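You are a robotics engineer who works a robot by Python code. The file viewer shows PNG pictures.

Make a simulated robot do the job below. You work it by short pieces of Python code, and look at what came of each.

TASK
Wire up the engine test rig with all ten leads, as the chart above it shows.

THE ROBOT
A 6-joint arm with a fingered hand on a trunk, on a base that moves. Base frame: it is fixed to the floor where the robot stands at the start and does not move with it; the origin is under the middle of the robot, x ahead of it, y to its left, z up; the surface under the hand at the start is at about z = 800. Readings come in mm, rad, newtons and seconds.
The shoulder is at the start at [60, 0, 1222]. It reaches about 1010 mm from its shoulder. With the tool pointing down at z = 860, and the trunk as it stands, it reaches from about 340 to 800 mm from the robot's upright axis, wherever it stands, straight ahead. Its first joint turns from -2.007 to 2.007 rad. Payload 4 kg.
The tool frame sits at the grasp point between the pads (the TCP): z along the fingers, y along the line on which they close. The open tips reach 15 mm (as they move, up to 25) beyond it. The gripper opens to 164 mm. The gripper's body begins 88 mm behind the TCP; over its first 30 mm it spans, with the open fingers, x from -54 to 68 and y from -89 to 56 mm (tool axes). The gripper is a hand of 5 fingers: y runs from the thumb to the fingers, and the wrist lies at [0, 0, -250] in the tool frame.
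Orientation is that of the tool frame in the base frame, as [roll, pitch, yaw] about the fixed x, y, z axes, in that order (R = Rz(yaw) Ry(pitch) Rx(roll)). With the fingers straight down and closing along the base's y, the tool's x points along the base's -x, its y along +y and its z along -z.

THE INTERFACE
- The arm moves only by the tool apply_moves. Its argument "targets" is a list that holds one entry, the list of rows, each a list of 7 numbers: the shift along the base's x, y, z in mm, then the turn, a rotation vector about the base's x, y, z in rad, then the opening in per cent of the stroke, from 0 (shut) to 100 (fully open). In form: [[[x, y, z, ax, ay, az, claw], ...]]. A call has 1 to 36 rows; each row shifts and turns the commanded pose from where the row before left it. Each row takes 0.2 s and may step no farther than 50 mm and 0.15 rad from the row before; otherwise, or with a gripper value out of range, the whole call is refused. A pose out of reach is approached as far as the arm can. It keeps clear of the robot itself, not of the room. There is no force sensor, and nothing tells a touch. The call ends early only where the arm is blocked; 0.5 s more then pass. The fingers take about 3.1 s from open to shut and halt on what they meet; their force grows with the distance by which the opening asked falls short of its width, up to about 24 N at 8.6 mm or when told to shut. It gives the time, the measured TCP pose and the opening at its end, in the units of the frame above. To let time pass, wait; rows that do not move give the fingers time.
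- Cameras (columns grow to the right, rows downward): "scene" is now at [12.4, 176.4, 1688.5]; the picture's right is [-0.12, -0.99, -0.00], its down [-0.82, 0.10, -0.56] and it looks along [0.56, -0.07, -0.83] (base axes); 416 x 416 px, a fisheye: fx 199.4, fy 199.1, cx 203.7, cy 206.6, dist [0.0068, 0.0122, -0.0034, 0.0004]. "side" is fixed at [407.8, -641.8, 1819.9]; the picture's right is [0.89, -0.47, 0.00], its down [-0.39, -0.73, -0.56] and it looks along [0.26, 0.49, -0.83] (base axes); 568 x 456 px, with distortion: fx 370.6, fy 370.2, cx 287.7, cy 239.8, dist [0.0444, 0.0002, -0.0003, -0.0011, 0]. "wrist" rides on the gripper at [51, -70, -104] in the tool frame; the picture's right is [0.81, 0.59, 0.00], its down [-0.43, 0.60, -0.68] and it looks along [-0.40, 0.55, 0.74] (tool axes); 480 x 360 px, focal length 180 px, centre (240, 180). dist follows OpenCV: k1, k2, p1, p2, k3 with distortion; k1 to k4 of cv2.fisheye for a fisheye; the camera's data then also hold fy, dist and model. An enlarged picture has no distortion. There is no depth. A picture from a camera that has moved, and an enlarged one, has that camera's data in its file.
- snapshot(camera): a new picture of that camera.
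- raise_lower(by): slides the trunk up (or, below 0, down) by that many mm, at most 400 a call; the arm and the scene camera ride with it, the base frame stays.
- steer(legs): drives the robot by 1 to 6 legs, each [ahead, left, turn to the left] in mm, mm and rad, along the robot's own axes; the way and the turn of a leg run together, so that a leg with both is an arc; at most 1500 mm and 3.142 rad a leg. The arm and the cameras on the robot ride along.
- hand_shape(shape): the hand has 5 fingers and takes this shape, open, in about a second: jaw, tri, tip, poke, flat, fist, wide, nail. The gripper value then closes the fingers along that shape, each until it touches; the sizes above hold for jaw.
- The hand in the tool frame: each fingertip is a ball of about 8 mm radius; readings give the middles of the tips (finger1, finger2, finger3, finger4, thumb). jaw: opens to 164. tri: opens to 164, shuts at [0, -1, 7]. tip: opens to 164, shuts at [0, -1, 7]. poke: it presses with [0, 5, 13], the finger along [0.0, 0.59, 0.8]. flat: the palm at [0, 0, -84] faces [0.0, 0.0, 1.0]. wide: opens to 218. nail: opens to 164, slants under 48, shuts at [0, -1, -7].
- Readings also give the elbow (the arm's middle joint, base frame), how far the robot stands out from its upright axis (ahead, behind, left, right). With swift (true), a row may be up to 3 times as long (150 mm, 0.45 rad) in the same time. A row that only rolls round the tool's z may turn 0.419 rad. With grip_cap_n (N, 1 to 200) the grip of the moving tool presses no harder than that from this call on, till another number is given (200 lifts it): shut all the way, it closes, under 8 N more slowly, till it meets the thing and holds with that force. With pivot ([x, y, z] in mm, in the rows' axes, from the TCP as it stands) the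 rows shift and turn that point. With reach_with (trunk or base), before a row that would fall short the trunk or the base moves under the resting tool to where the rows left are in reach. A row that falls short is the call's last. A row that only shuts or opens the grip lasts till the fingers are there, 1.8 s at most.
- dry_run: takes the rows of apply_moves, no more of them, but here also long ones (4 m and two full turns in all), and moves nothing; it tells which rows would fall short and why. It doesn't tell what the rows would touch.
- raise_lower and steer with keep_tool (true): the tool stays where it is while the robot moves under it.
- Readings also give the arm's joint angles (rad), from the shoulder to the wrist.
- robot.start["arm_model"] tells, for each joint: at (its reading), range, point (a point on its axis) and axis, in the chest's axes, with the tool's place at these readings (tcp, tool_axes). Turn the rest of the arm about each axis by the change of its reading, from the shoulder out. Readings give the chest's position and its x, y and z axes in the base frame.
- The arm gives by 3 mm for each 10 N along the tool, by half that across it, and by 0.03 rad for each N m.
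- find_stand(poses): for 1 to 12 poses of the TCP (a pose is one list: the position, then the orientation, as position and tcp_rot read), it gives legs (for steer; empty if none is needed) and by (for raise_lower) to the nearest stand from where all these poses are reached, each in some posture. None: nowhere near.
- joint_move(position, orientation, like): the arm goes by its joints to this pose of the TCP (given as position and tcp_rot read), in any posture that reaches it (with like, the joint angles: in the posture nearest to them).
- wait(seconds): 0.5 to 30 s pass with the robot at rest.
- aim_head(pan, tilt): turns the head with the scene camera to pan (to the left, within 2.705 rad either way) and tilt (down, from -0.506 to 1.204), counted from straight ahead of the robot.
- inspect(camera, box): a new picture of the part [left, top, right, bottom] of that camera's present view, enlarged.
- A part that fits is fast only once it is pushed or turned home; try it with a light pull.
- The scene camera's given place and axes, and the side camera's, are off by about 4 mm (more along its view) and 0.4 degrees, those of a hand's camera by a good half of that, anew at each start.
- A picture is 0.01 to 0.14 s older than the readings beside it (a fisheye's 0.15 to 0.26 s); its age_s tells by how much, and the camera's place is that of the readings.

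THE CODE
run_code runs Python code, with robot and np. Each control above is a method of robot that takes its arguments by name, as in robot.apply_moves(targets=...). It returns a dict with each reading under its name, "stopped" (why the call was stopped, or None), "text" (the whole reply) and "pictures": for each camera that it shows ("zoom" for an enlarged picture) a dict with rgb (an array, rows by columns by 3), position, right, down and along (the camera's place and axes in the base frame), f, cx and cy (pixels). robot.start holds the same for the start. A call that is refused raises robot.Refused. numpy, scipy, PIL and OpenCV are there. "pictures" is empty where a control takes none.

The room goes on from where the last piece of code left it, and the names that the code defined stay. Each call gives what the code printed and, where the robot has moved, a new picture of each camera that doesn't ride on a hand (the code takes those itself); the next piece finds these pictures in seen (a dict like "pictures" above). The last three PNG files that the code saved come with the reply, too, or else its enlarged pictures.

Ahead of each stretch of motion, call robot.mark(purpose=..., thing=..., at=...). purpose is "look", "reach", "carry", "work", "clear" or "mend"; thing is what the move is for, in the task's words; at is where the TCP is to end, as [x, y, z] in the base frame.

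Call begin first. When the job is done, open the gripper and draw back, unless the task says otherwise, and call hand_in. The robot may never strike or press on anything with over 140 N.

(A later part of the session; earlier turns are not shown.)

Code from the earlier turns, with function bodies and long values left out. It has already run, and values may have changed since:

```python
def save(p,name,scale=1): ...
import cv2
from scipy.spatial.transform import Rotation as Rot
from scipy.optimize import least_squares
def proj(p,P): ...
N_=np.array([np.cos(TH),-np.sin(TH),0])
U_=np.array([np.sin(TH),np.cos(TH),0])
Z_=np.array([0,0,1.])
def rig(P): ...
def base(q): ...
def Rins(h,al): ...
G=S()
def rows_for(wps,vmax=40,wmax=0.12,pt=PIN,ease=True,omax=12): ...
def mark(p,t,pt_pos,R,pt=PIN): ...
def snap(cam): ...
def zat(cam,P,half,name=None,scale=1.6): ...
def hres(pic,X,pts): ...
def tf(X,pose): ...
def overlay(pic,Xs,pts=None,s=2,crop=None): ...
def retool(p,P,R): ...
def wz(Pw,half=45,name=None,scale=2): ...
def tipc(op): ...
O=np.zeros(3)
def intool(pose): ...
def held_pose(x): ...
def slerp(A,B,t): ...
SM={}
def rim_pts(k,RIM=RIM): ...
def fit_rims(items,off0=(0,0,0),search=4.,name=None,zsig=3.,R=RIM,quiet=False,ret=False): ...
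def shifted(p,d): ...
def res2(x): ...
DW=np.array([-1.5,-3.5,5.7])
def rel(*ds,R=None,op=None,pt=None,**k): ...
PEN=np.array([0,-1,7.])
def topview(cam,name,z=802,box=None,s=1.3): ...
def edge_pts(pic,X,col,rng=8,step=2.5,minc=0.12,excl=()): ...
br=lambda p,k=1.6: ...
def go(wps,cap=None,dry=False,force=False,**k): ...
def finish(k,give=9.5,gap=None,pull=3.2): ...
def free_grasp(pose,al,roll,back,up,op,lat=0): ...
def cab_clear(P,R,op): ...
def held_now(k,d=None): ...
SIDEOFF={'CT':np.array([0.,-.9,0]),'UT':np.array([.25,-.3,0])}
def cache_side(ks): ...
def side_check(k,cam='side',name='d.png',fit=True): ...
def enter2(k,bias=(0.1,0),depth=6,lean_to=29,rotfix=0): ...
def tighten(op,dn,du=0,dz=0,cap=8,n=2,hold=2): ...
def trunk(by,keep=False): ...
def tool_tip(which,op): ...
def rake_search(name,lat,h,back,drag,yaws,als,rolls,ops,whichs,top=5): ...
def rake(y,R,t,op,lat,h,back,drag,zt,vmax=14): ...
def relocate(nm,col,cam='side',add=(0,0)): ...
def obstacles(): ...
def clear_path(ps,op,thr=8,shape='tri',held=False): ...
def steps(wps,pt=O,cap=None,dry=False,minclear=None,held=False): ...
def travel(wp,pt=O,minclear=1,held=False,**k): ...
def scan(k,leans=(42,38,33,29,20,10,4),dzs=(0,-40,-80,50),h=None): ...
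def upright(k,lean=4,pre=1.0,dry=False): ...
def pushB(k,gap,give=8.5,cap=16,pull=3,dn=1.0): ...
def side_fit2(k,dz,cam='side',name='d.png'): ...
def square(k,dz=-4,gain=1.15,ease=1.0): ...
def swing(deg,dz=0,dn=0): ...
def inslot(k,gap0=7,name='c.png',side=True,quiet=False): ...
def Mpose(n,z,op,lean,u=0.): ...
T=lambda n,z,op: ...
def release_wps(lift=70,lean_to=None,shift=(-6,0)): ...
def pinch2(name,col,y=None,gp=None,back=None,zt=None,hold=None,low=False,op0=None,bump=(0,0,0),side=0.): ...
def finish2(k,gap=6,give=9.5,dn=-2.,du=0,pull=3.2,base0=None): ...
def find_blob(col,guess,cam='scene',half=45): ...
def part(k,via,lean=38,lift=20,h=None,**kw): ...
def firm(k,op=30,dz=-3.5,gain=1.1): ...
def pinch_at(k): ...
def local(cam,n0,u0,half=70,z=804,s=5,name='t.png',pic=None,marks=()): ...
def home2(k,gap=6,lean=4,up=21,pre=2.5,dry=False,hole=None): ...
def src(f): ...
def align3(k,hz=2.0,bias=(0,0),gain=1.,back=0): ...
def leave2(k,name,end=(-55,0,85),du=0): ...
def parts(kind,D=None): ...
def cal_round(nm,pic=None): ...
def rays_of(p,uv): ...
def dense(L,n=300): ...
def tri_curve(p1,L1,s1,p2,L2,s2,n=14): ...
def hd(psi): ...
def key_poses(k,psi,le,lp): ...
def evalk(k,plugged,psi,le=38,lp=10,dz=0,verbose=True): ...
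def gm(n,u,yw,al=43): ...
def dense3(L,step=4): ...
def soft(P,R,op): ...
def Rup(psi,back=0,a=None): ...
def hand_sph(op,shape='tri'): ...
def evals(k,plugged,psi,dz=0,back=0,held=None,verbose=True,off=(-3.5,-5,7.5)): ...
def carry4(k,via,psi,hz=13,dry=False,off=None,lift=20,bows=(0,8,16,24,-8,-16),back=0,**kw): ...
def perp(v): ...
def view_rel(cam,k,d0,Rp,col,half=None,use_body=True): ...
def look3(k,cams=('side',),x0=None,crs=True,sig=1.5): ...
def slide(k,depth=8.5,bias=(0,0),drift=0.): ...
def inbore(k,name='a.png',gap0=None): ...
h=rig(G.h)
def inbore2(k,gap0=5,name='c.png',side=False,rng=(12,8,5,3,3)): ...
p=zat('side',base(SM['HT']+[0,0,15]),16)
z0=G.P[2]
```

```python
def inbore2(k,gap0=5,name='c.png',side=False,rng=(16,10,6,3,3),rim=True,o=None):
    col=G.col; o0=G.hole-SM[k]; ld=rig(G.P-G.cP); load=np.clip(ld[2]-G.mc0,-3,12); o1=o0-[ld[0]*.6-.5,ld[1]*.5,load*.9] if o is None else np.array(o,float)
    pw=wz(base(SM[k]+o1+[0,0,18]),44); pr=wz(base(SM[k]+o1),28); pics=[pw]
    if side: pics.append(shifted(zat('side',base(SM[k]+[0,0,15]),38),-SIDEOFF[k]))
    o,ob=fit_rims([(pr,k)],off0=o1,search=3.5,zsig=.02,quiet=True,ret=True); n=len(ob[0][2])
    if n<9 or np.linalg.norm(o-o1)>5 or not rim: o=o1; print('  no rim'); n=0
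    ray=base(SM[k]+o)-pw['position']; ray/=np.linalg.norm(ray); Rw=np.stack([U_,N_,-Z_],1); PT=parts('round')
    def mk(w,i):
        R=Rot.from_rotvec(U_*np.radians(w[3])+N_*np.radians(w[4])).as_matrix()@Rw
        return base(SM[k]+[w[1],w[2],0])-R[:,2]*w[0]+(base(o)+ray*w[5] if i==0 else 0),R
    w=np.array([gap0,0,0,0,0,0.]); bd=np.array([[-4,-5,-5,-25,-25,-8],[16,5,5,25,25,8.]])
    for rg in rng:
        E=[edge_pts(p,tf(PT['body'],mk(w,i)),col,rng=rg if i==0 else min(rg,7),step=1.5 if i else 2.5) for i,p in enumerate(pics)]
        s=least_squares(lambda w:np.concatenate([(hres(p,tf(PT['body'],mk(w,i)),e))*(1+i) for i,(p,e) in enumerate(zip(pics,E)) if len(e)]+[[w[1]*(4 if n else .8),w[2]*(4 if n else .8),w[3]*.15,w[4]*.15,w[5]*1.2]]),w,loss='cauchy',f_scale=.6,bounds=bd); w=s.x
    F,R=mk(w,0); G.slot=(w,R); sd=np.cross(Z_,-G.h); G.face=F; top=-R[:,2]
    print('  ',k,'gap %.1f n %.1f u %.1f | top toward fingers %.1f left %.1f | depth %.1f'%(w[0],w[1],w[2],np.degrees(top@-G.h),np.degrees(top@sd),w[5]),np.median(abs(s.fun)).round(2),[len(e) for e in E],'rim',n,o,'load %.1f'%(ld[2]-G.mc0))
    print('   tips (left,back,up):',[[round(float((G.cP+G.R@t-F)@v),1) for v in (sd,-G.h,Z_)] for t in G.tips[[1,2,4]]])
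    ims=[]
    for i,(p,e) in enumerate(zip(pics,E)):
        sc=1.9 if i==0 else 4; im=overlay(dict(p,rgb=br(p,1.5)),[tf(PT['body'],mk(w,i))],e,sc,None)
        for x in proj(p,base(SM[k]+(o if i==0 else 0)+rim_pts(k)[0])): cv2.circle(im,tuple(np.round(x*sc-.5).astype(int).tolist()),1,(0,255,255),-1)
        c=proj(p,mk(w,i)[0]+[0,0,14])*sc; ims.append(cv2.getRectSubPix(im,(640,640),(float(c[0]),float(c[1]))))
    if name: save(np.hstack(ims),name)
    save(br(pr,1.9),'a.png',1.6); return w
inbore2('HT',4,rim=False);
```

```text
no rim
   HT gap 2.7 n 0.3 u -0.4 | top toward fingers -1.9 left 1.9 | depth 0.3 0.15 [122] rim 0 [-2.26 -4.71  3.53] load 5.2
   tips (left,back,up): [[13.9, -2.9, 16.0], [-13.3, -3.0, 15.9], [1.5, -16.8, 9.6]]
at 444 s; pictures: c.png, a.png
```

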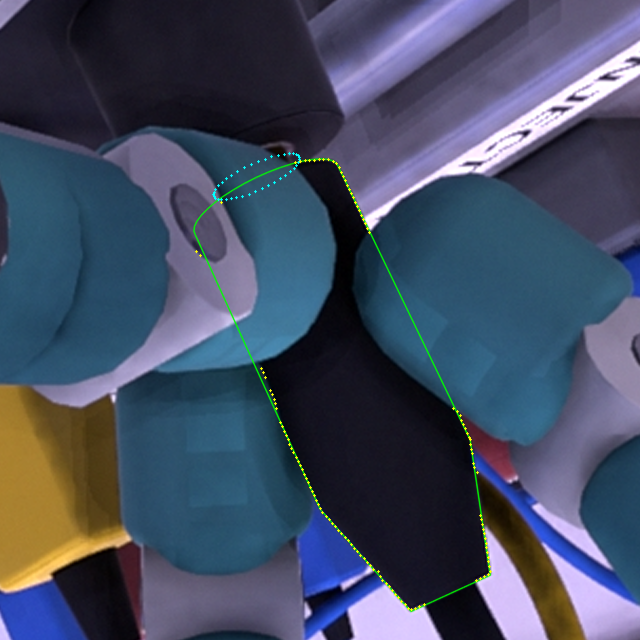

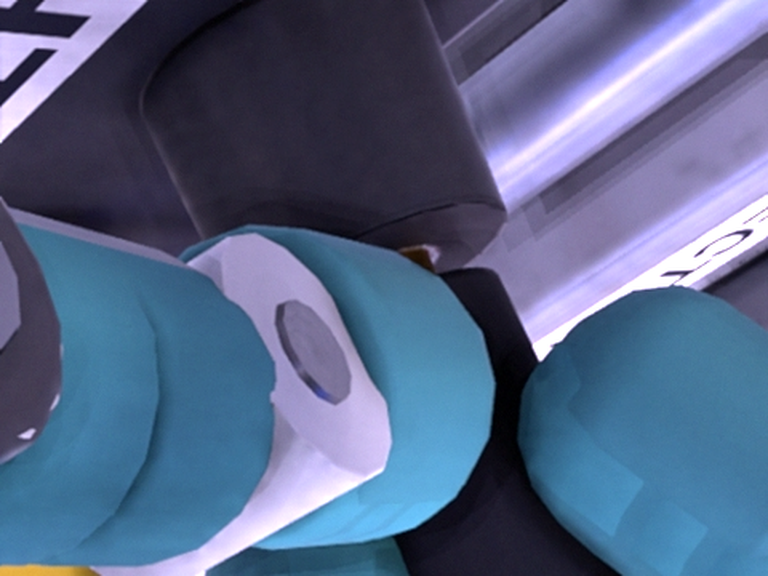

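```python
z0=G.P[2]; sd=rig(np.cross(Z_,-G.h)); p=G.cP; R=G.cR
steps([(p+base(-h*.3+[0,0,.5]),R,8),(p+base(-h*.6-sd*.3+[0,0,.5]),R,2),(p+base(-h*.8-sd*.6+[0,0,.3]),R,2),(p+base(-h*.9-sd*.7+[0,0,-.8]),R,2),(p+base(-h*.9-sd*.7+[0,0,-2.2]),R,2),(p+base(-h*.9-sd*.7+[0,0,-3.2]),R,2)],pt=O); print(z0-G.P[2])
inbore2('HT',2,rim=False);
```

```text
t 446.2 stopped None | tcp rig [781.28 111.29 886.1 ] meas-cmd [0.09 0.51 6.69] rot [ 2.4 -5.   2.8] w 18.7 q [-0.33  0.36  2.12 -1.47  0.5   2.03]
   tips [[89.6, -29.3, 4.6], [12.9, 4.9, 1.9], [-13.4, 5.3, 3.1], [-96.9, -31.1, 1.2], [0.1, 0.9, -5.1]]
1.6999999999999318
  no rim
   HT gap 3.4 n 1.3 u -1.4 | top toward fingers 0.8 left 1.7 | depth 0.2 0.18 [115] rim 0 [-2.19 -4.3   2.18] load 6.7
   tips (left,back,up): [[13.3, -7.4, 12.7], [-13.0, -6.1, 12.4], [0.5, -15.1, 15.1]]
at 446 s; pictures: scene, side, c.png, a.png
```

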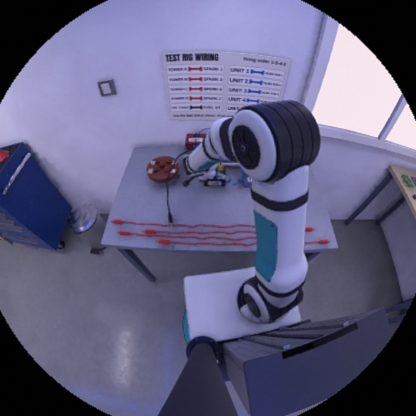

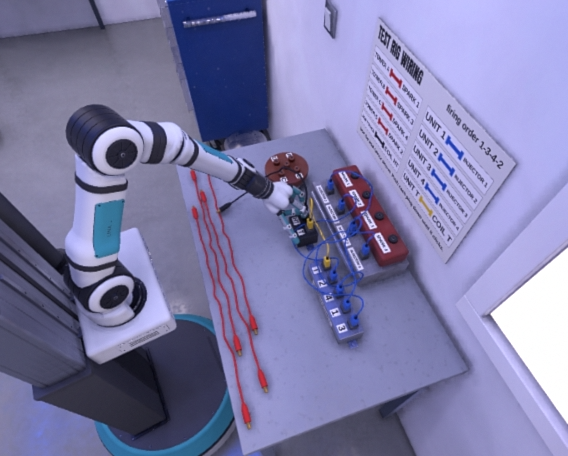

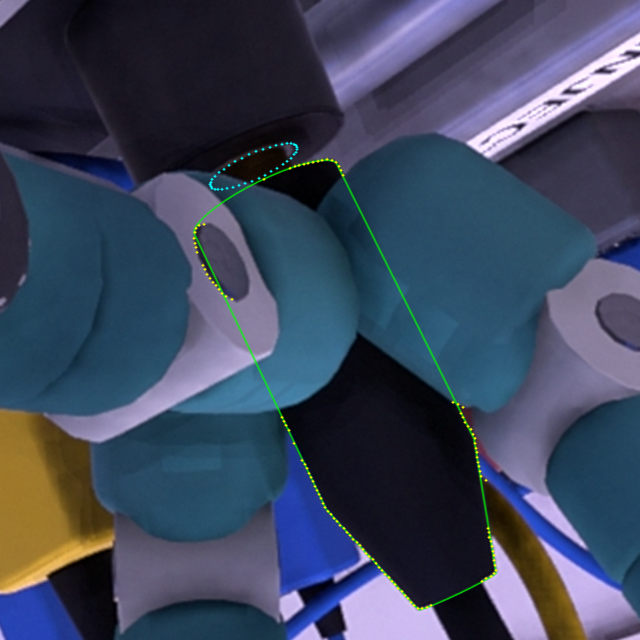

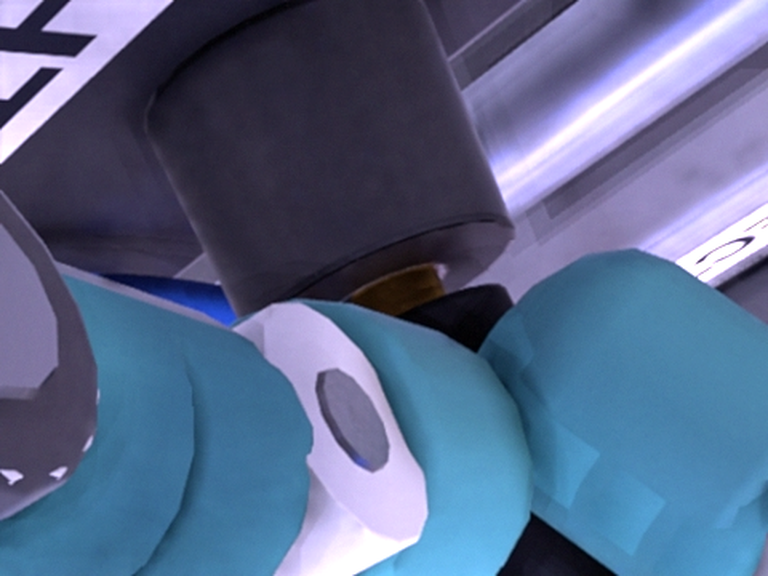

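```python
def pen2(k,psi=None,lean=8,up=33,gap=6,dry=False,unload=None,wide=0,minc=-1.5):
    psi=G.psi if psi is None else psi; h=hd(psi); R0=G.cR; R1=Rins(h,lean); H=G.hole; ld=np.clip((G.P-G.cP)[2]-G.mc0,0,9) if unload is None else unload; zf=gap+up+14*np.sin(np.radians(lean))
    Mf=lambda d,z:base(H+[0,0,z])-h*d; Pf=base(H+[0,0,gap+up])-R1@PEN; n=int(np.ceil(Rot.from_matrix(R1@R0.T).magnitude()/.14))
    def W(s,M,o): R=slerp(R0,R1,s); return (M-R@tipc(o),R,o)
    p1=G.cP+[0,0,ld]; z0=rig(p1+R0@tipc(35))[2]-H[2]; o0=G.open
    wp=[(G.cP+[0,0,ld*.55],R0,min(o0+11,24))]+([(p1+h*1.5,R0,25)] if o0<12 else [])+[W(0,Mf(1.5,z0),35)]
    for i in range(1,n): wp.append(W(i/n,Mf(1+2.5*i/n+wide*i/n,z0+(zf-z0)*min(1,i/(n-1.5))**.9),38+wide*.6))
    wp+=[W(1,Mf(8.5+wide,zf),31+wide*.6),W(1,Mf(12.3+wide*.5,zf),22),(Pf,R1,12),(Pf,R1,2),(Pf,R1,2),(Pf,R1,2)]
    G.penmode=True; ps=steps(wp,pt=O,dry=True); m=clear_path(ps[2:],[max(w[2],14) for w in wp[2:]],thr=4); print('  soft',soft(*ps[-1],14))
    if dry or m<minc or G.problem: print('  not run',m); G.penmode=False; return
    mark('work',G.thing,Pf,R1,O); steps(wp,pt=O); G.gap=gap; G.h=h; G.psi=psi; G.mc0=.5
    print('  tips',[rig(G.P+G.R@x)-H for x in G.tips[[1,2,4]]]); return True
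pen2('HT',psi=-10,lean=8,up=33)
inbore2('HT',6); p=zat('side',base(SM['HT']+[0,0,25]),22); save(br(p,1.5),'s.png',1.3)
```

```text
near: {'th-coil': (0.9, 0)}
  soft {'f3-yl': 1, 'f2-yl': -5}
t 450.6 stopped None | tcp rig [791.32 109.21 916.8 ] meas-cmd [ 0.44  0.26 -0.56] rot [-3.6  8.8  5.4] w 15.6 q [-0.14  0.46  1.65 -0.08  0.91  0.51]
   tips [[92.2, -30.0, 3.9], [9.4, 10.6, 5.2], [-8.6, 11.0, 4.9], [-90.4, -28.3, 4.9], [-0.3, -8.6, 3.9]]
  tips [array([13.07,  7.62, 41.7 ]), array([ 10.39, -10.18,  42.14]), array([-7.49,  1.28, 40.52])]
  no rim
   HT gap 4.7 n -3.8 u 2.1 | top toward fingers 7.9 left -1.6 | depth -0.1 0.11 [68] rim 0 [-2.4  -4.17  9.14] load -1.1
   tips (left,back,up): [[8.2, 14.4, 36.6], [-9.8, 14.9, 37.0], [-1.6, -4.7, 35.4]]
at 451 s; pictures: scene, side, c.png, a.png, s.png
```

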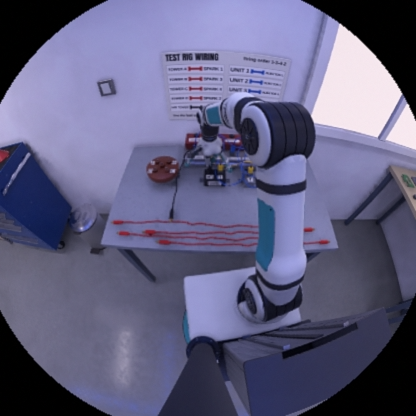

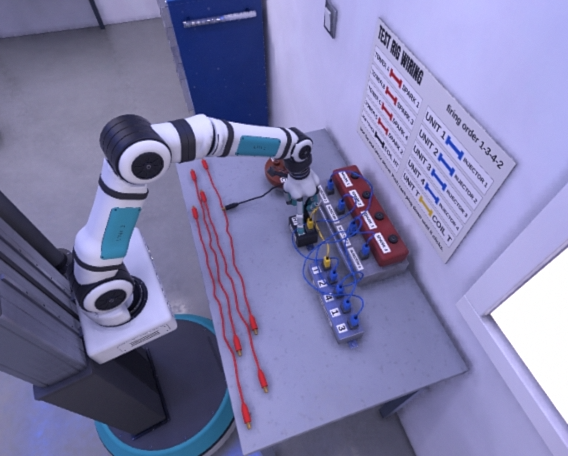

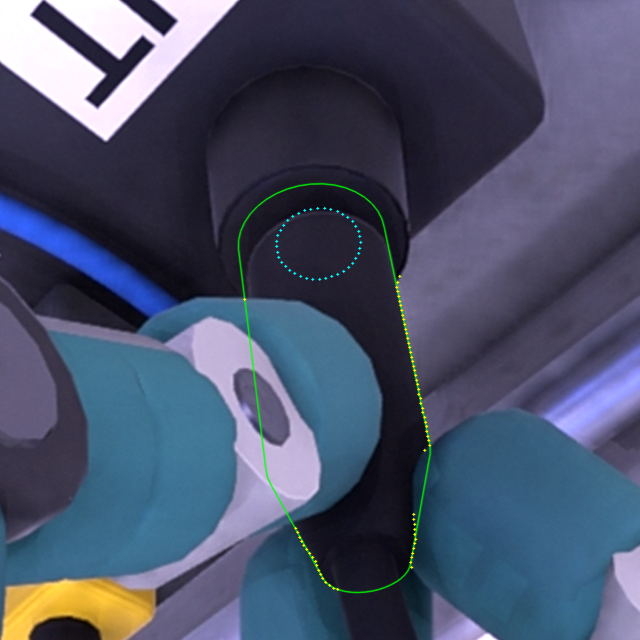

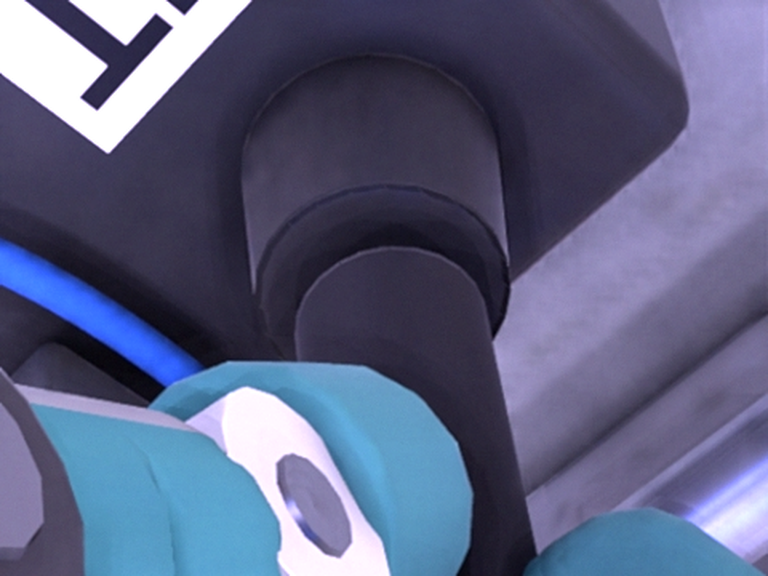

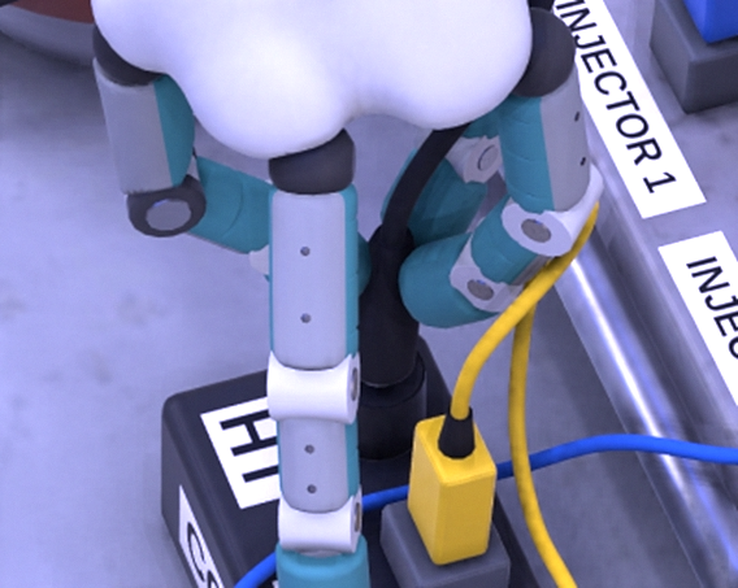

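```python
def press3(k,d=15.5,dn=-2.5,du=0.):
    z0=G.P[2]; fw=rig(-G.h); sd=np.array([-fw[1],fw[0],0]); c=base(G.hole+[0,0,6]); G.A1=wz(c,30); G.S1=zat('side',base(SM[k]+[0,0,12]),13)
    mark('work',G.thing,G.cP-[0,0,6],G.cR,O)
    rel(fw*dn*.7+sd*du+[0,0,-d*.2],fw*dn*.3+[0,0,-d*.3],[0,0,-d*.3],[0,0,-d*.2],pt=PEN,vmax=max(5,d*.31),ease=False)
    G.load=(G.P-G.cP)[2]-G.mc0; print('  went down %.1f, give %.1f'%(z0-G.P[2],G.load)); G.A2=wz(c+[0,0,-G.load],30); S2=zat('side',base(SM[k]+[0,0,12]),13)
    save(np.hstack([br(G.A1,1.8),br(G.A2,1.8)]),'a.png',1.4); save(np.hstack([br(G.S1,1.7),br(S2,1.7)]),'s.png',1.2); print('  tips',[rig(G.P+G.R@x)-G.hole for x in G.tips[[1,2,4]]])
G.mc0=0
press3('HT')
```

```text
t 451.8 stopped None | tcp rig [791.4  110.03 910.  ] meas-cmd [2.98 0.64 8.14] rot [-3.6 -3.4  5.4] w 15.7 q [-0.14  0.46  1.66 -0.08  0.89  0.52]
   tips [[90.2, -29.7, 4.8], [9.4, 10.6, 5.2], [-8.6, 11.0, 4.9], [-90.4, -28.3, 4.9], [0.5, -9.0, 3.1]]
  went down 6.8, give 8.1
  tips [array([13.19,  8.44, 35.05]), array([10.51, -9.36, 35.46]), array([-7.73,  2.98, 34.35])]
at 452 s; pictures: scene, side, a.png, s.png
```

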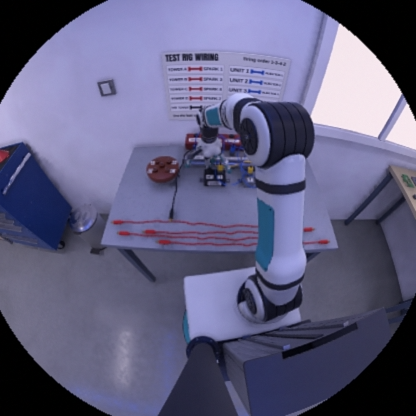

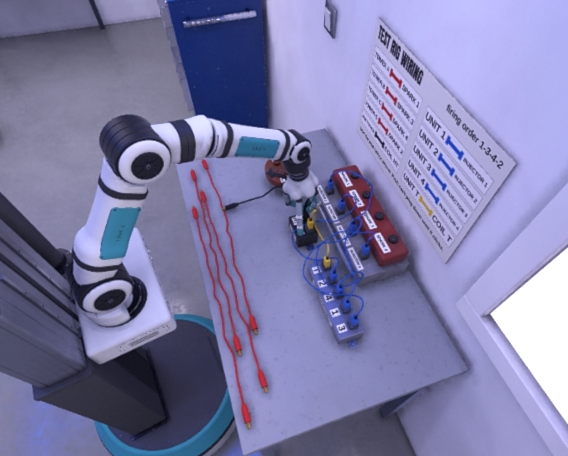

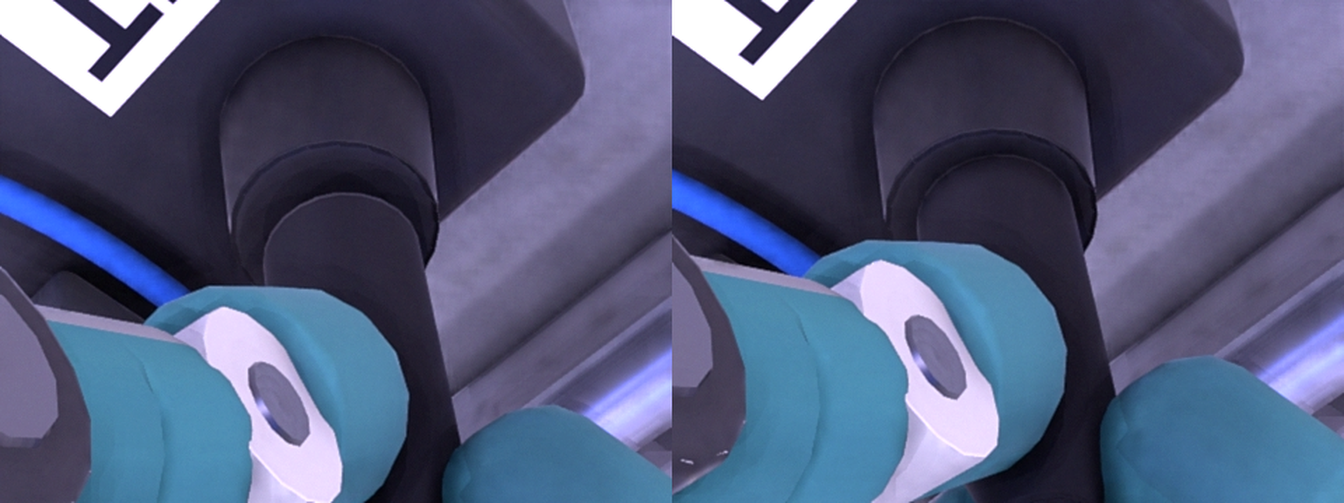

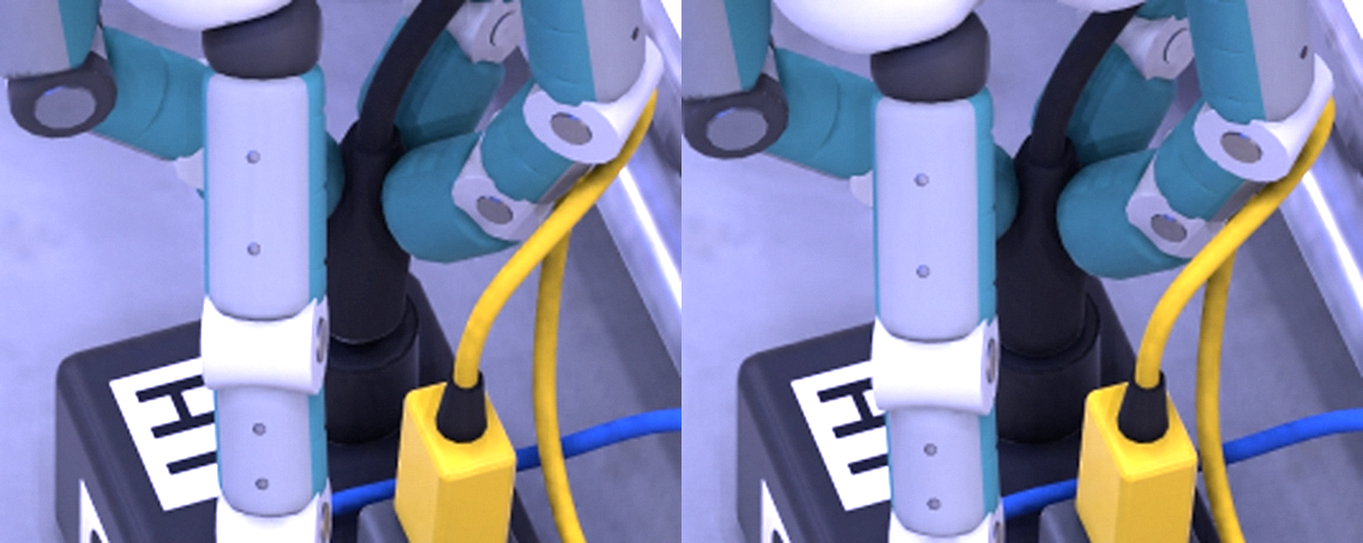

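```python
def pull3(k,pull=3.0,dn=1.5):
    z1=G.P[2]; fw=rig(-G.h); load=(G.P-G.cP)[2]-G.mc0; rel(fw*dn*.5+[0,0,(load+pull)*.55],fw*dn*.5+[0,0,(load+pull)*.45],pt=PEN,vmax=9,ease=False)
    print('  came up %.1f, pull %.1f'%(G.P[2]-z1,G.mc0-(G.P-G.cP)[2])); A3=wz(base(G.hole+[0,0,6]),30); S3=zat('side',base(SM[k]+[0,0,12]),13)
    save(np.hstack([br(G.A1,1.8),br(G.A2,1.8),br(A3,1.8)]),'a.png',1.25); save(np.hstack([br(G.S1,1.7),br(S3,1.7)]),'s.png',1.2)
pull3('HT')
```

```text
t 452.5 stopped None | tcp rig [790.98 109.46 912.4 ] meas-cmd [ 1.09  0.33 -0.6 ] rot [2.  5.8 6.4] w 15.6 q [-0.14  0.46  1.66 -0.07  0.9   0.5 ]
   tips [[90.2, -29.7, 4.8], [9.4, 10.6, 5.2], [-8.6, 11.0, 4.9], [-90.4, -28.3, 4.9], [0.5, -9.0, 3.1]]
  came up 2.4, pull 0.6
at 453 s; pictures: scene, side, a.png, s.png
```

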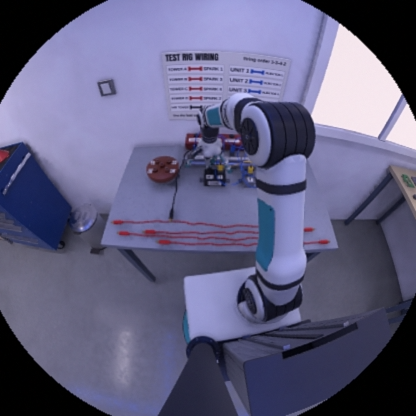

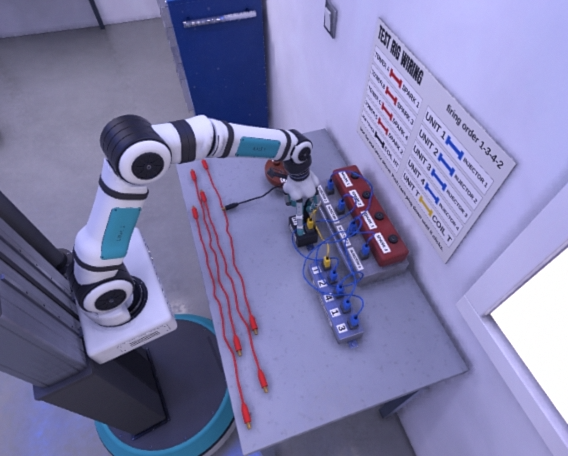

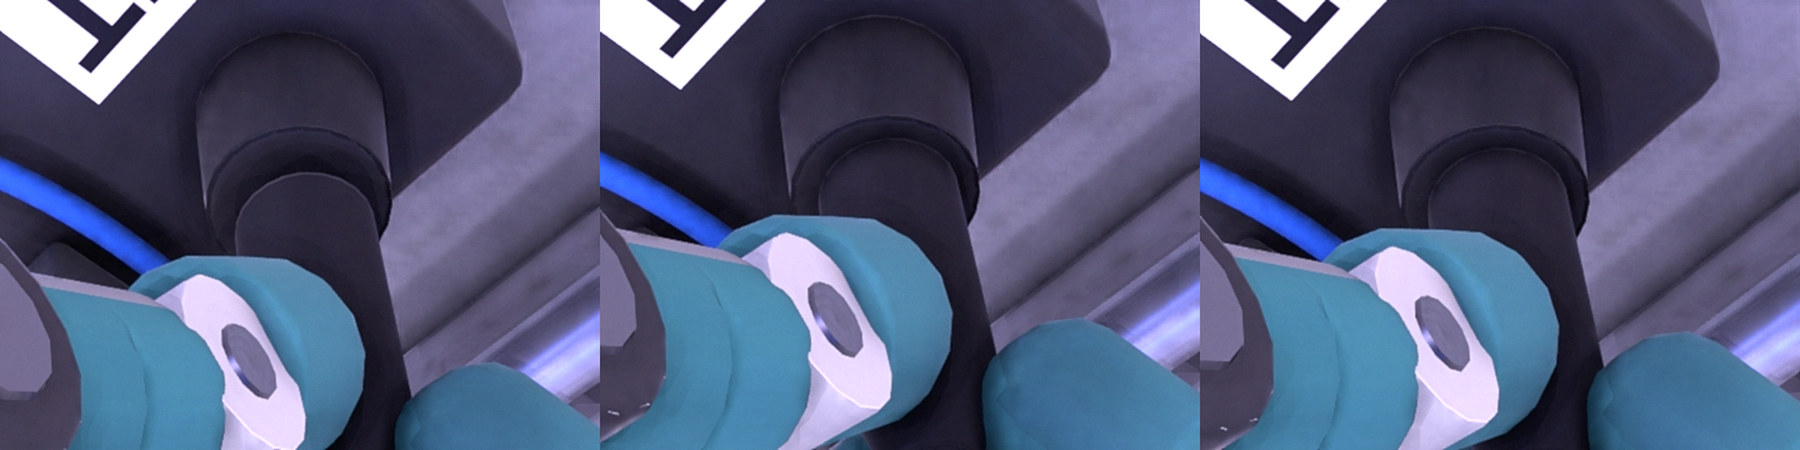

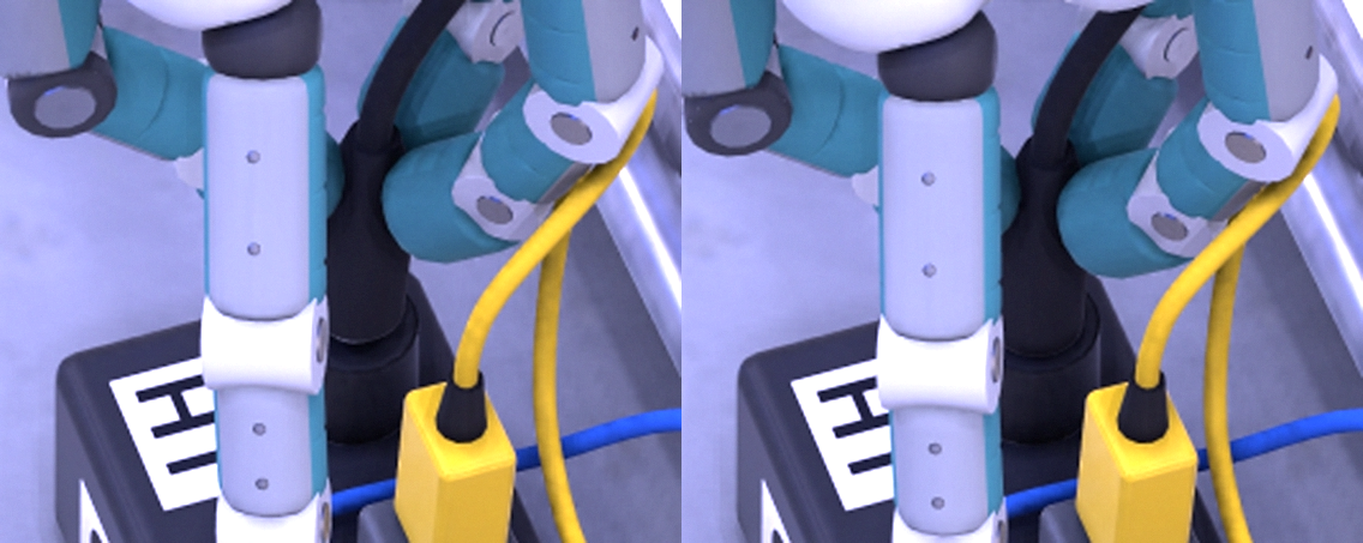

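```python
def leave3(k,name,tail=((55,0,40),(85,0,80)),op=52,dry=False):
    R0=G.cR; p=G.cP; h=rig(G.h); sd=np.array([h[1],-h[0],0]); v=lambda d,s,z:base(h*d+sd*s+[0,0,z])
    wp=[(p+v(.5,0,-1.5),R0,14),(p+v(3,0,0),R0,26),(p+v(11,0,4),R0,38),(p+v(27,0,14),R0,48)]+[(p+v(*t),R0,op) for t in tail]
    G.plugged[k]=name; rows,ps=rows_for(wp,pt=O,vmax=28,omax=11.5,ease=False); m=clear_path(ps[3:],[r[6]*1.64 for r in rows[3:]],thr=4)
    if dry: return m
    mark('clear',G.thing,wp[-1][0],R0,O); go(wp,pt=O,vmax=28,omax=11.5,ease=False); G.penmode=False
leave3('HT','kR',tail=((55,-3,36),(90,-10,62)))
p=zat('side',base(SM['HT']+[0,0,15]),20); save(br(p,1.7),'s.png',1.3)
zat('scene',base([660,260,850]),55,'a.png',2.0); zat('side',base([680,220,870]),62,'s2.png',1.8)
```

```text
t 454.5 stopped None | tcp rig [700.47 115.49 976.2 ] meas-cmd [0.95 0.58 1.2 ] rot [5.1 6.2 4.4] w 50.8 q [-0.2   0.17  1.9  -0.08  0.96  0.57]
   tips [[112.7, -36.5, -10.8], [20.3, 27.2, 7.1], [-19.5, 27.8, 6.6], [-113.5, -36.3, -11.3], [0.1, -33.6, 7.1]]
at 455 s; pictures: scene, side, s.png, a.png, s2.png
```

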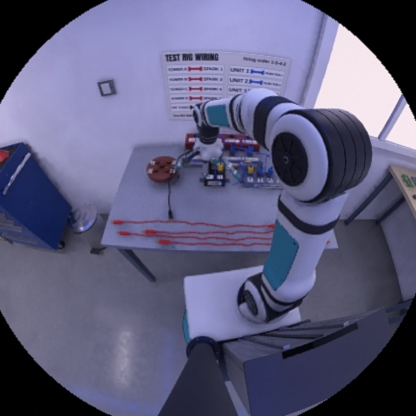

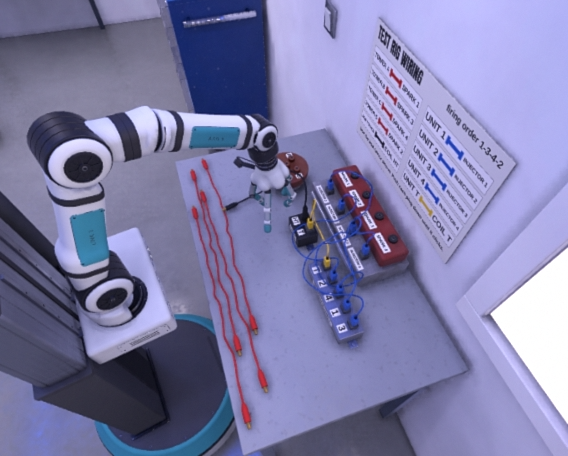

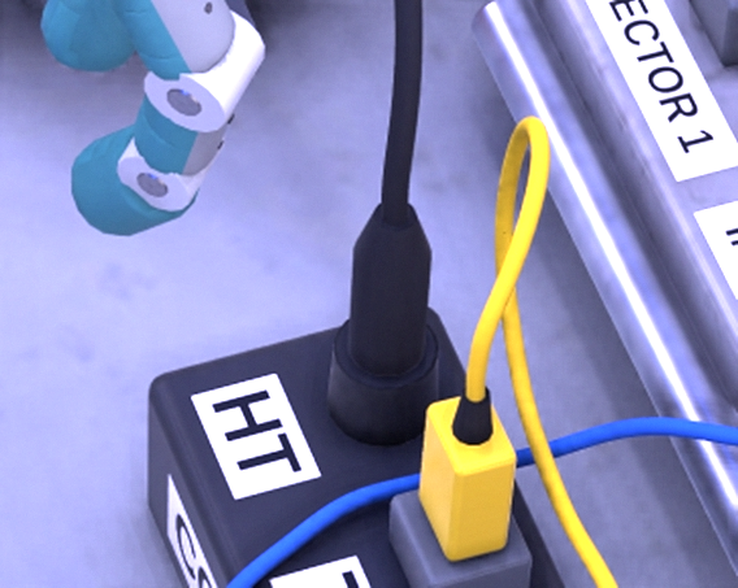

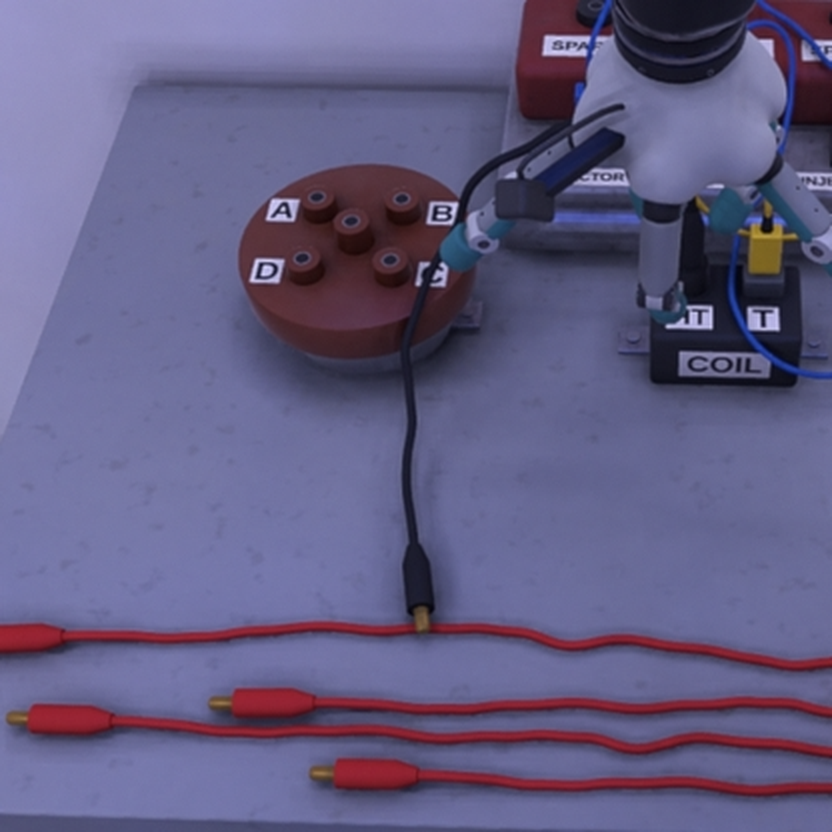

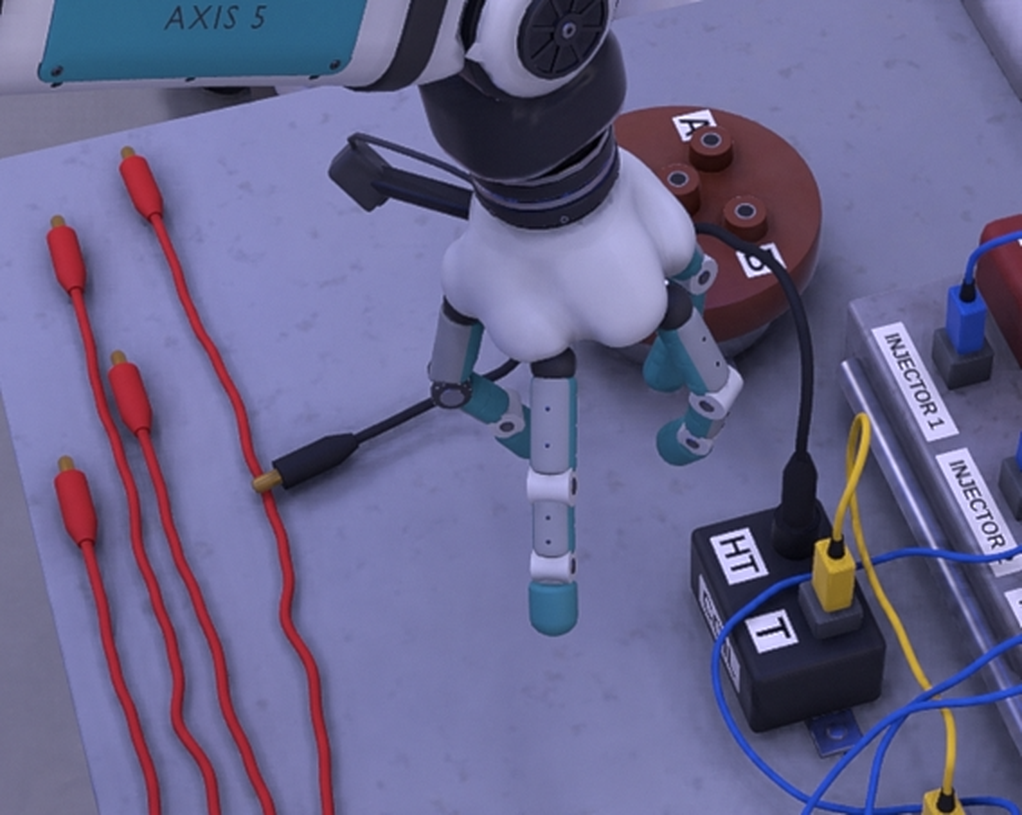

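```python
topview('side','b.png')
G.lying['kL']=(560,255,np.radians(190),'round'); y=relocate('kL','dark'); print(np.degrees(y[3]))
pS=shifted(zat('scene',base([660,260,850]),55),DW); w=retool(snap('wrist'),G.cP,G.R); save(br(w,1.3),'a.png',2.0); G.tr=(pS,w)
dzs=(0,50,100,150,200)
for a in [(560,255,190,43),(560,255,190,55),(560,255,160,43),(560,255,150,43),(580,330,150,43),(580,330,140,43),(600,380,130,43),(600,200,130,43),(620,380,120,43)]: gm(*a)
```

```text
plug [559.72 266.39 809.1 ] yaw deg -166.5 res 0.11 n 53
-166.461936787483
(560, 255, 190, 43) -0.22(1.63) -0.15(1.56) -0.09(1.51) -0.05(1.46) -0.02(1.43)
(560, 255, 190, 55) 0.02(1.39) 0.10(1.31) 0.17(1.25) 0.23(1.19) 0.27(1.14)
(560, 255, 160, 43) -0.01(1.42) 0.06(1.35) 0.12(1.30) 0.16(1.25) 0.20(1.21)
(560, 255, 150, 43) 0.08(1.33) 0.15(1.27) 0.20(1.21) 0.25(1.17) 0.28(1.13)
(580, 330, 150, 43) 0.05(1.36) 0.11(1.31) 0.16(1.26) 0.19(1.22) 0.22(1.19)
(580, 330, 140, 43) 0.16(1.25) 0.22(1.20) 0.26(1.15) 0.30(1.11) 0.33(1.09)
(600, 380, 130, 43) 0.26(1.15) 0.31(1.11) 0.35(1.07) 0.38(1.04) 0.40(1.01)
(600, 200, 130, 43) 0.19(1.23) 0.25(1.16) 0.30(1.11) 0.35(1.07) 0.38(1.03)
(620, 380, 120, 43) 0.36(1.05) 0.40(1.01) 0.43(0.98) 0.46(0.95) 0.48(0.93)
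at 455 s; pictures: b.png, c.png, a.png
```

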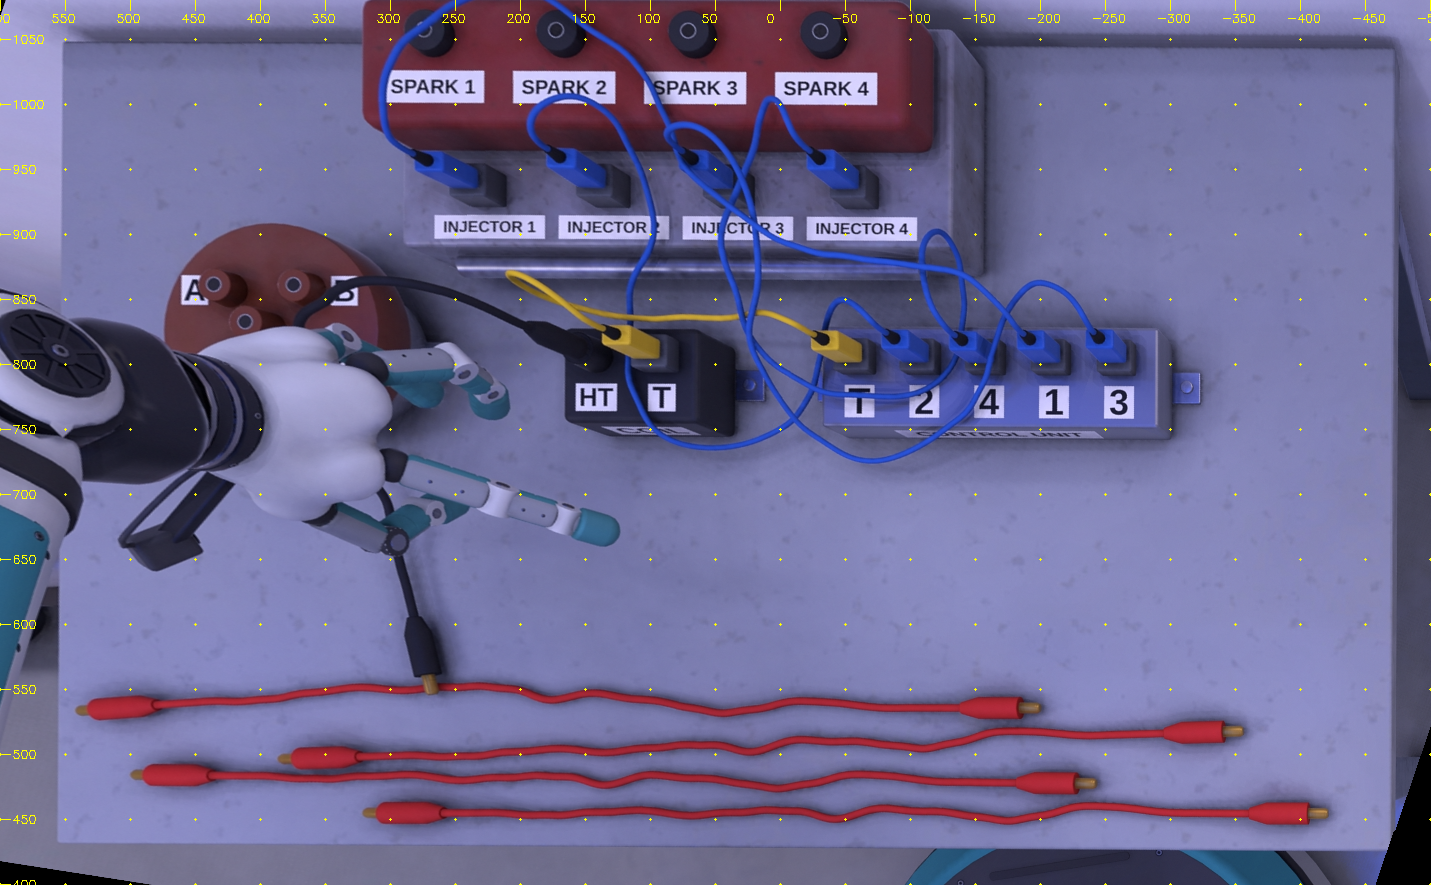

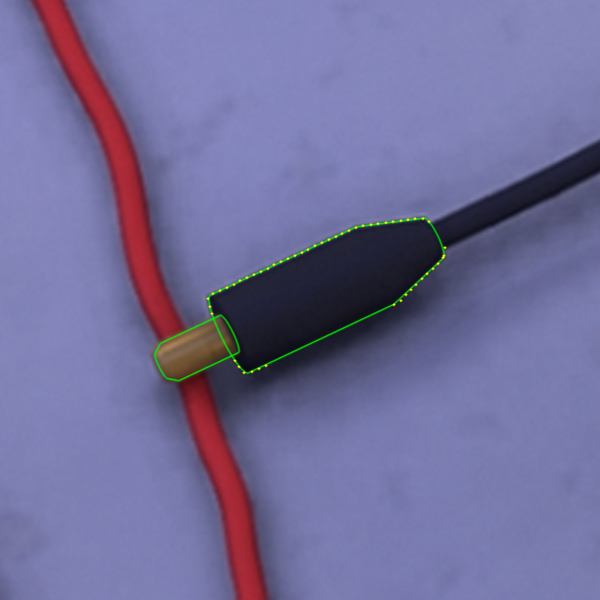

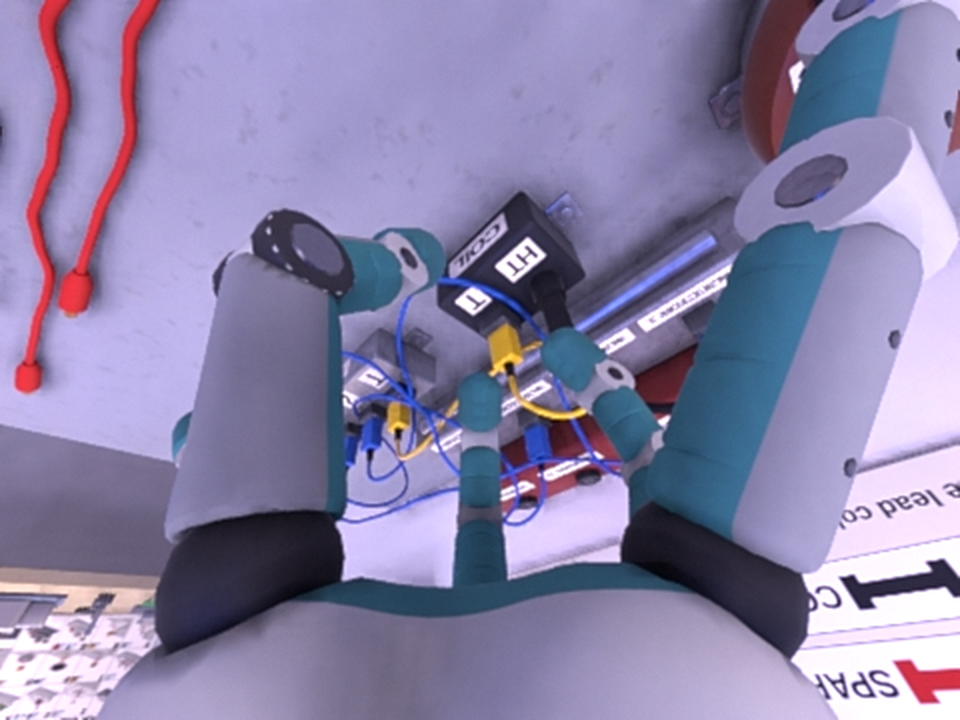

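```python
HELD0=intool(held_pose([0.3,-12.8,26.3,43.5,0,0]))
for k,pl,psis in (('A','',(-25,-15,-5,5,15)),('B','A',(0,10,20,45)),('M','AB',(-15,0,10,45,60)),('C','ABM',(-30,-10,0,45,60)),('D','ABMC',(-45,-30,0,10,30)),('S1','',(-25,-15,-8,0,8,15,25)),('S3',['S1'],(-25,-15,-8,8,15,25)),('S4',['S1','S3'],(-15,-8,8,15,25)),('S2',['S1','S3','S4'],(-15,-8,0,8,15))):
    for psi in psis: evals(k,pl,psi,held=HELD0)
    print()
```

```text
A  psi -25 ['f4-C -0'] margin 0.39 [-0.89  1.    1.75] {}
A  psi -15 ['f4-C 5'] margin 0.56 [-0.96  0.83  1.68] {}
A  psi -5 [] margin 0.73 [-1.02  0.66  1.61] {}
A  psi 5 [] margin 0.90 [-1.06  0.5   1.51] {}
A  psi 15 ['th-M 5'] margin 0.87 [-1.06  0.33  1.35] {}

B A psi 0 [] margin 0.84 [-1.13  0.5   1.61] {}
B A psi 10 ['f1-D 7'] margin 0.78 [-1.18  0.34  1.5 ] {}
B A psi 20 ['f1-D -1'] margin 0.74 [-1.12  0.17  1.28] {}
B A psi 45 [] margin 0.76 [ 1.18  0.26 -1.43] {}

M AB psi -15 [] margin 0.60 [-1.    0.79  1.76] {}
M AB psi 0 [] margin 0.82 [-1.11  0.55  1.65] {}
M AB psi 10 [] margin 0.76 [-1.17  0.39  1.55] {}
M AB psi 45 ['f3-bootB 3', 'f3-plugB 5'] margin 0.72 [ 1.16  0.21 -1.36] {}
M AB psi 60 ['f3-bootB 5', 'f3-plugB 6'] margin 0.79 [ 1.15  0.46 -1.59] {}

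C ABM psi -30 ['f2-plugM 3', 'f2-bootM 4'] margin 0.41 [-0.94  0.99  1.93] {}
C ABM psi -10 [] margin 0.72 [-1.12  0.68  1.82] {}
C ABM psi 0 [] margin 0.69 [-1.22  0.52  1.77] {}
C ABM psi 45 [] margin 0.58 [ 1.44  0.21 -1.67] {}
C ABM psi 60 [] margin 0.66 [ 1.27  0.46 -1.74] {}

D ABMC psi -45 [] margin 0.07 [-0.78  1.32  1.97] {}
D ABMC psi -30 [] margin 0.32 [-0.88  1.07  1.89] {}
D ABMC psi 0 [] margin 0.80 [-1.12  0.6   1.71] {}
D ABMC psi 10 [] margin 0.76 [-1.2   0.43  1.63] {}
D ABMC psi 30 ['f3-plugM 2', 'f3-bootM 3'] margin 0.67 [-1.17  0.11  1.27] {}

S1  psi -25 ['f4-plugI2 6'] margin 0.56 [-0.82  0.82  1.37] {}
S1  psi -15 ['f4-cover 5'] margin 0.74 [-0.81  0.65  1.23] {}
S1  psi -8 ['th-bootI1 3', 'f4-cover 5'] margin 0.85 [-0.76  0.54  1.1 ] {'th-b4': 2}
S1  psi 0 ['th-bootI1 -1', 'f4-cover 5'] margin 0.97 [-0.65  0.42  0.87] {'th-b4': -9}
S1  psi 8 ['f4-S2 -3', 'th-bootI1 4', 'f4-cover 5'] margin 0.98 [-0.4   0.33  0.52] {'th-b4': -4}
S1  psi 15 ['f4-S2 -5', 'f4-cover 5'] margin 0.98 [-0.06  0.29  0.08] {'f4-b4': 4, 'th-b4': 5}
S1  psi 25 ['f4-S2 -4', 'f4-cover 5'] margin 0.98 [ 0.43  0.33 -0.55] {'f4-b4': -4, 'th-b4': 4}

S3 ['S1'] psi -25 ['f1-S2 -5', 'f1-cover 5', 'f4-plugI4 6'] margin 0.82 [-0.86  0.56  1.27] {'f1-b4': -1}
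S3 ['S1'] psi -15 ['f1-S2 -5', 'f1-cover 5', 'f4-cover 5'] margin 0.92 [-0.77  0.41  1.04] {'f1-b4': 4}
S3 ['S1'] psi -8 ['f1-S2 -4', 'th-bootI3 3', 'f1-cover 5', 'f4-cover 5'] margin 0.90 [-0.6   0.31  0.77] {}
S3 ['S1'] psi 8 ['f4-S4 -3', 'th-bootI3 4', 'f1-cover 5', 'f4-cover 5'] margin 0.89 [ 0.3   0.25 -0.37] {}
S3 ['S1'] psi 15 ['f4-S4 -5', 'f1-cover 5', 'f4-cover 5'] margin 0.91 [ 0.62  0.32 -0.79] {}
S3 ['S1'] psi 25 ['f4-S4 -4', 'f4-cover 5'] margin 0.93 [ 0.82  0.46 -1.13] {}

S4 ['S1', 'S3'] psi -15 ['f1-plugS3 -10', 'f1-bootS3 -6', 'f1-S3 -5', 'f1-cover 5'] margin 0.90 [-0.62  0.32  0.79] {}
S4 ['S1', 'S3'] psi -8 ['f1-S3 -4', 'f1-plugS3 -0', 'th-bootI4 3', 'f1-bootS3 3'] margin 0.89 [-0.3   0.25  0.36] {}
S4 ['S1', 'S3'] psi 8 ['th-bootI4 4', 'f1-cover 5'] margin 0.90 [ 0.61  0.31 -0.77] {}
S4 ['S1', 'S3'] psi 15 ['f1-cover 5'] margin 0.92 [ 0.77  0.41 -1.04] {}
S4 ['S1', 'S3'] psi 25 [] margin 0.82 [ 0.86  0.57 -1.27] {}

S2 ['S1', 'S3', 'S4'] psi -15 ['f1-plugS1 -10', 'f1-bootS1 -6', 'f1-S1 -5', 'f1-cover 5'] margin 0.87 [-0.82  0.52  1.17] {'f2-b4': -8, 'f4-b4': 1, 'f1-b4': -5}
S2 ['S1', 'S3', 'S4'] psi -8 ['f1-S1 -4', 'f1-plugS1 -0', 'th-bootI2 3', 'f1-bootS1 3'] margin 0.95 [-0.74  0.41  0.99] {'f1-b4': -10, 'f2-b4': -7}
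S2 ['S1', 'S3', 'S4'] psi 0 ['th-bootI2 -1', 'f1-cover 5', 'f4-cover 5', 'f1-S1 7'] margin 0.93 [-0.52  0.31  0.66] {'f1-b4': -5, 'f2-b4': -5, 'f3-b4': 5}
S2 ['S1', 'S3', 'S4'] psi 8 ['f4-S3 -3', 'f4-plugS3 2', 'th-bootI2 4', 'f1-cover 5'] margin 0.92 [-0.12  0.26  0.14] {'f1-b4': 4, 'f3-b4': 4, 'f2-b4': -4}
S2 ['S1', 'S3', 'S4'] psi 15 ['f4-plugS3 -7', 'f4-S3 -5', 'f4-bootS3 -4', 'f1-cover 5'] margin 0.92 [ 0.3   0.27 -0.38] {'f1-b4': 1, 'f3-b4': 3, 'f2-b4': -2}
at 455 s; pictures: none, as the robot has not moved
```

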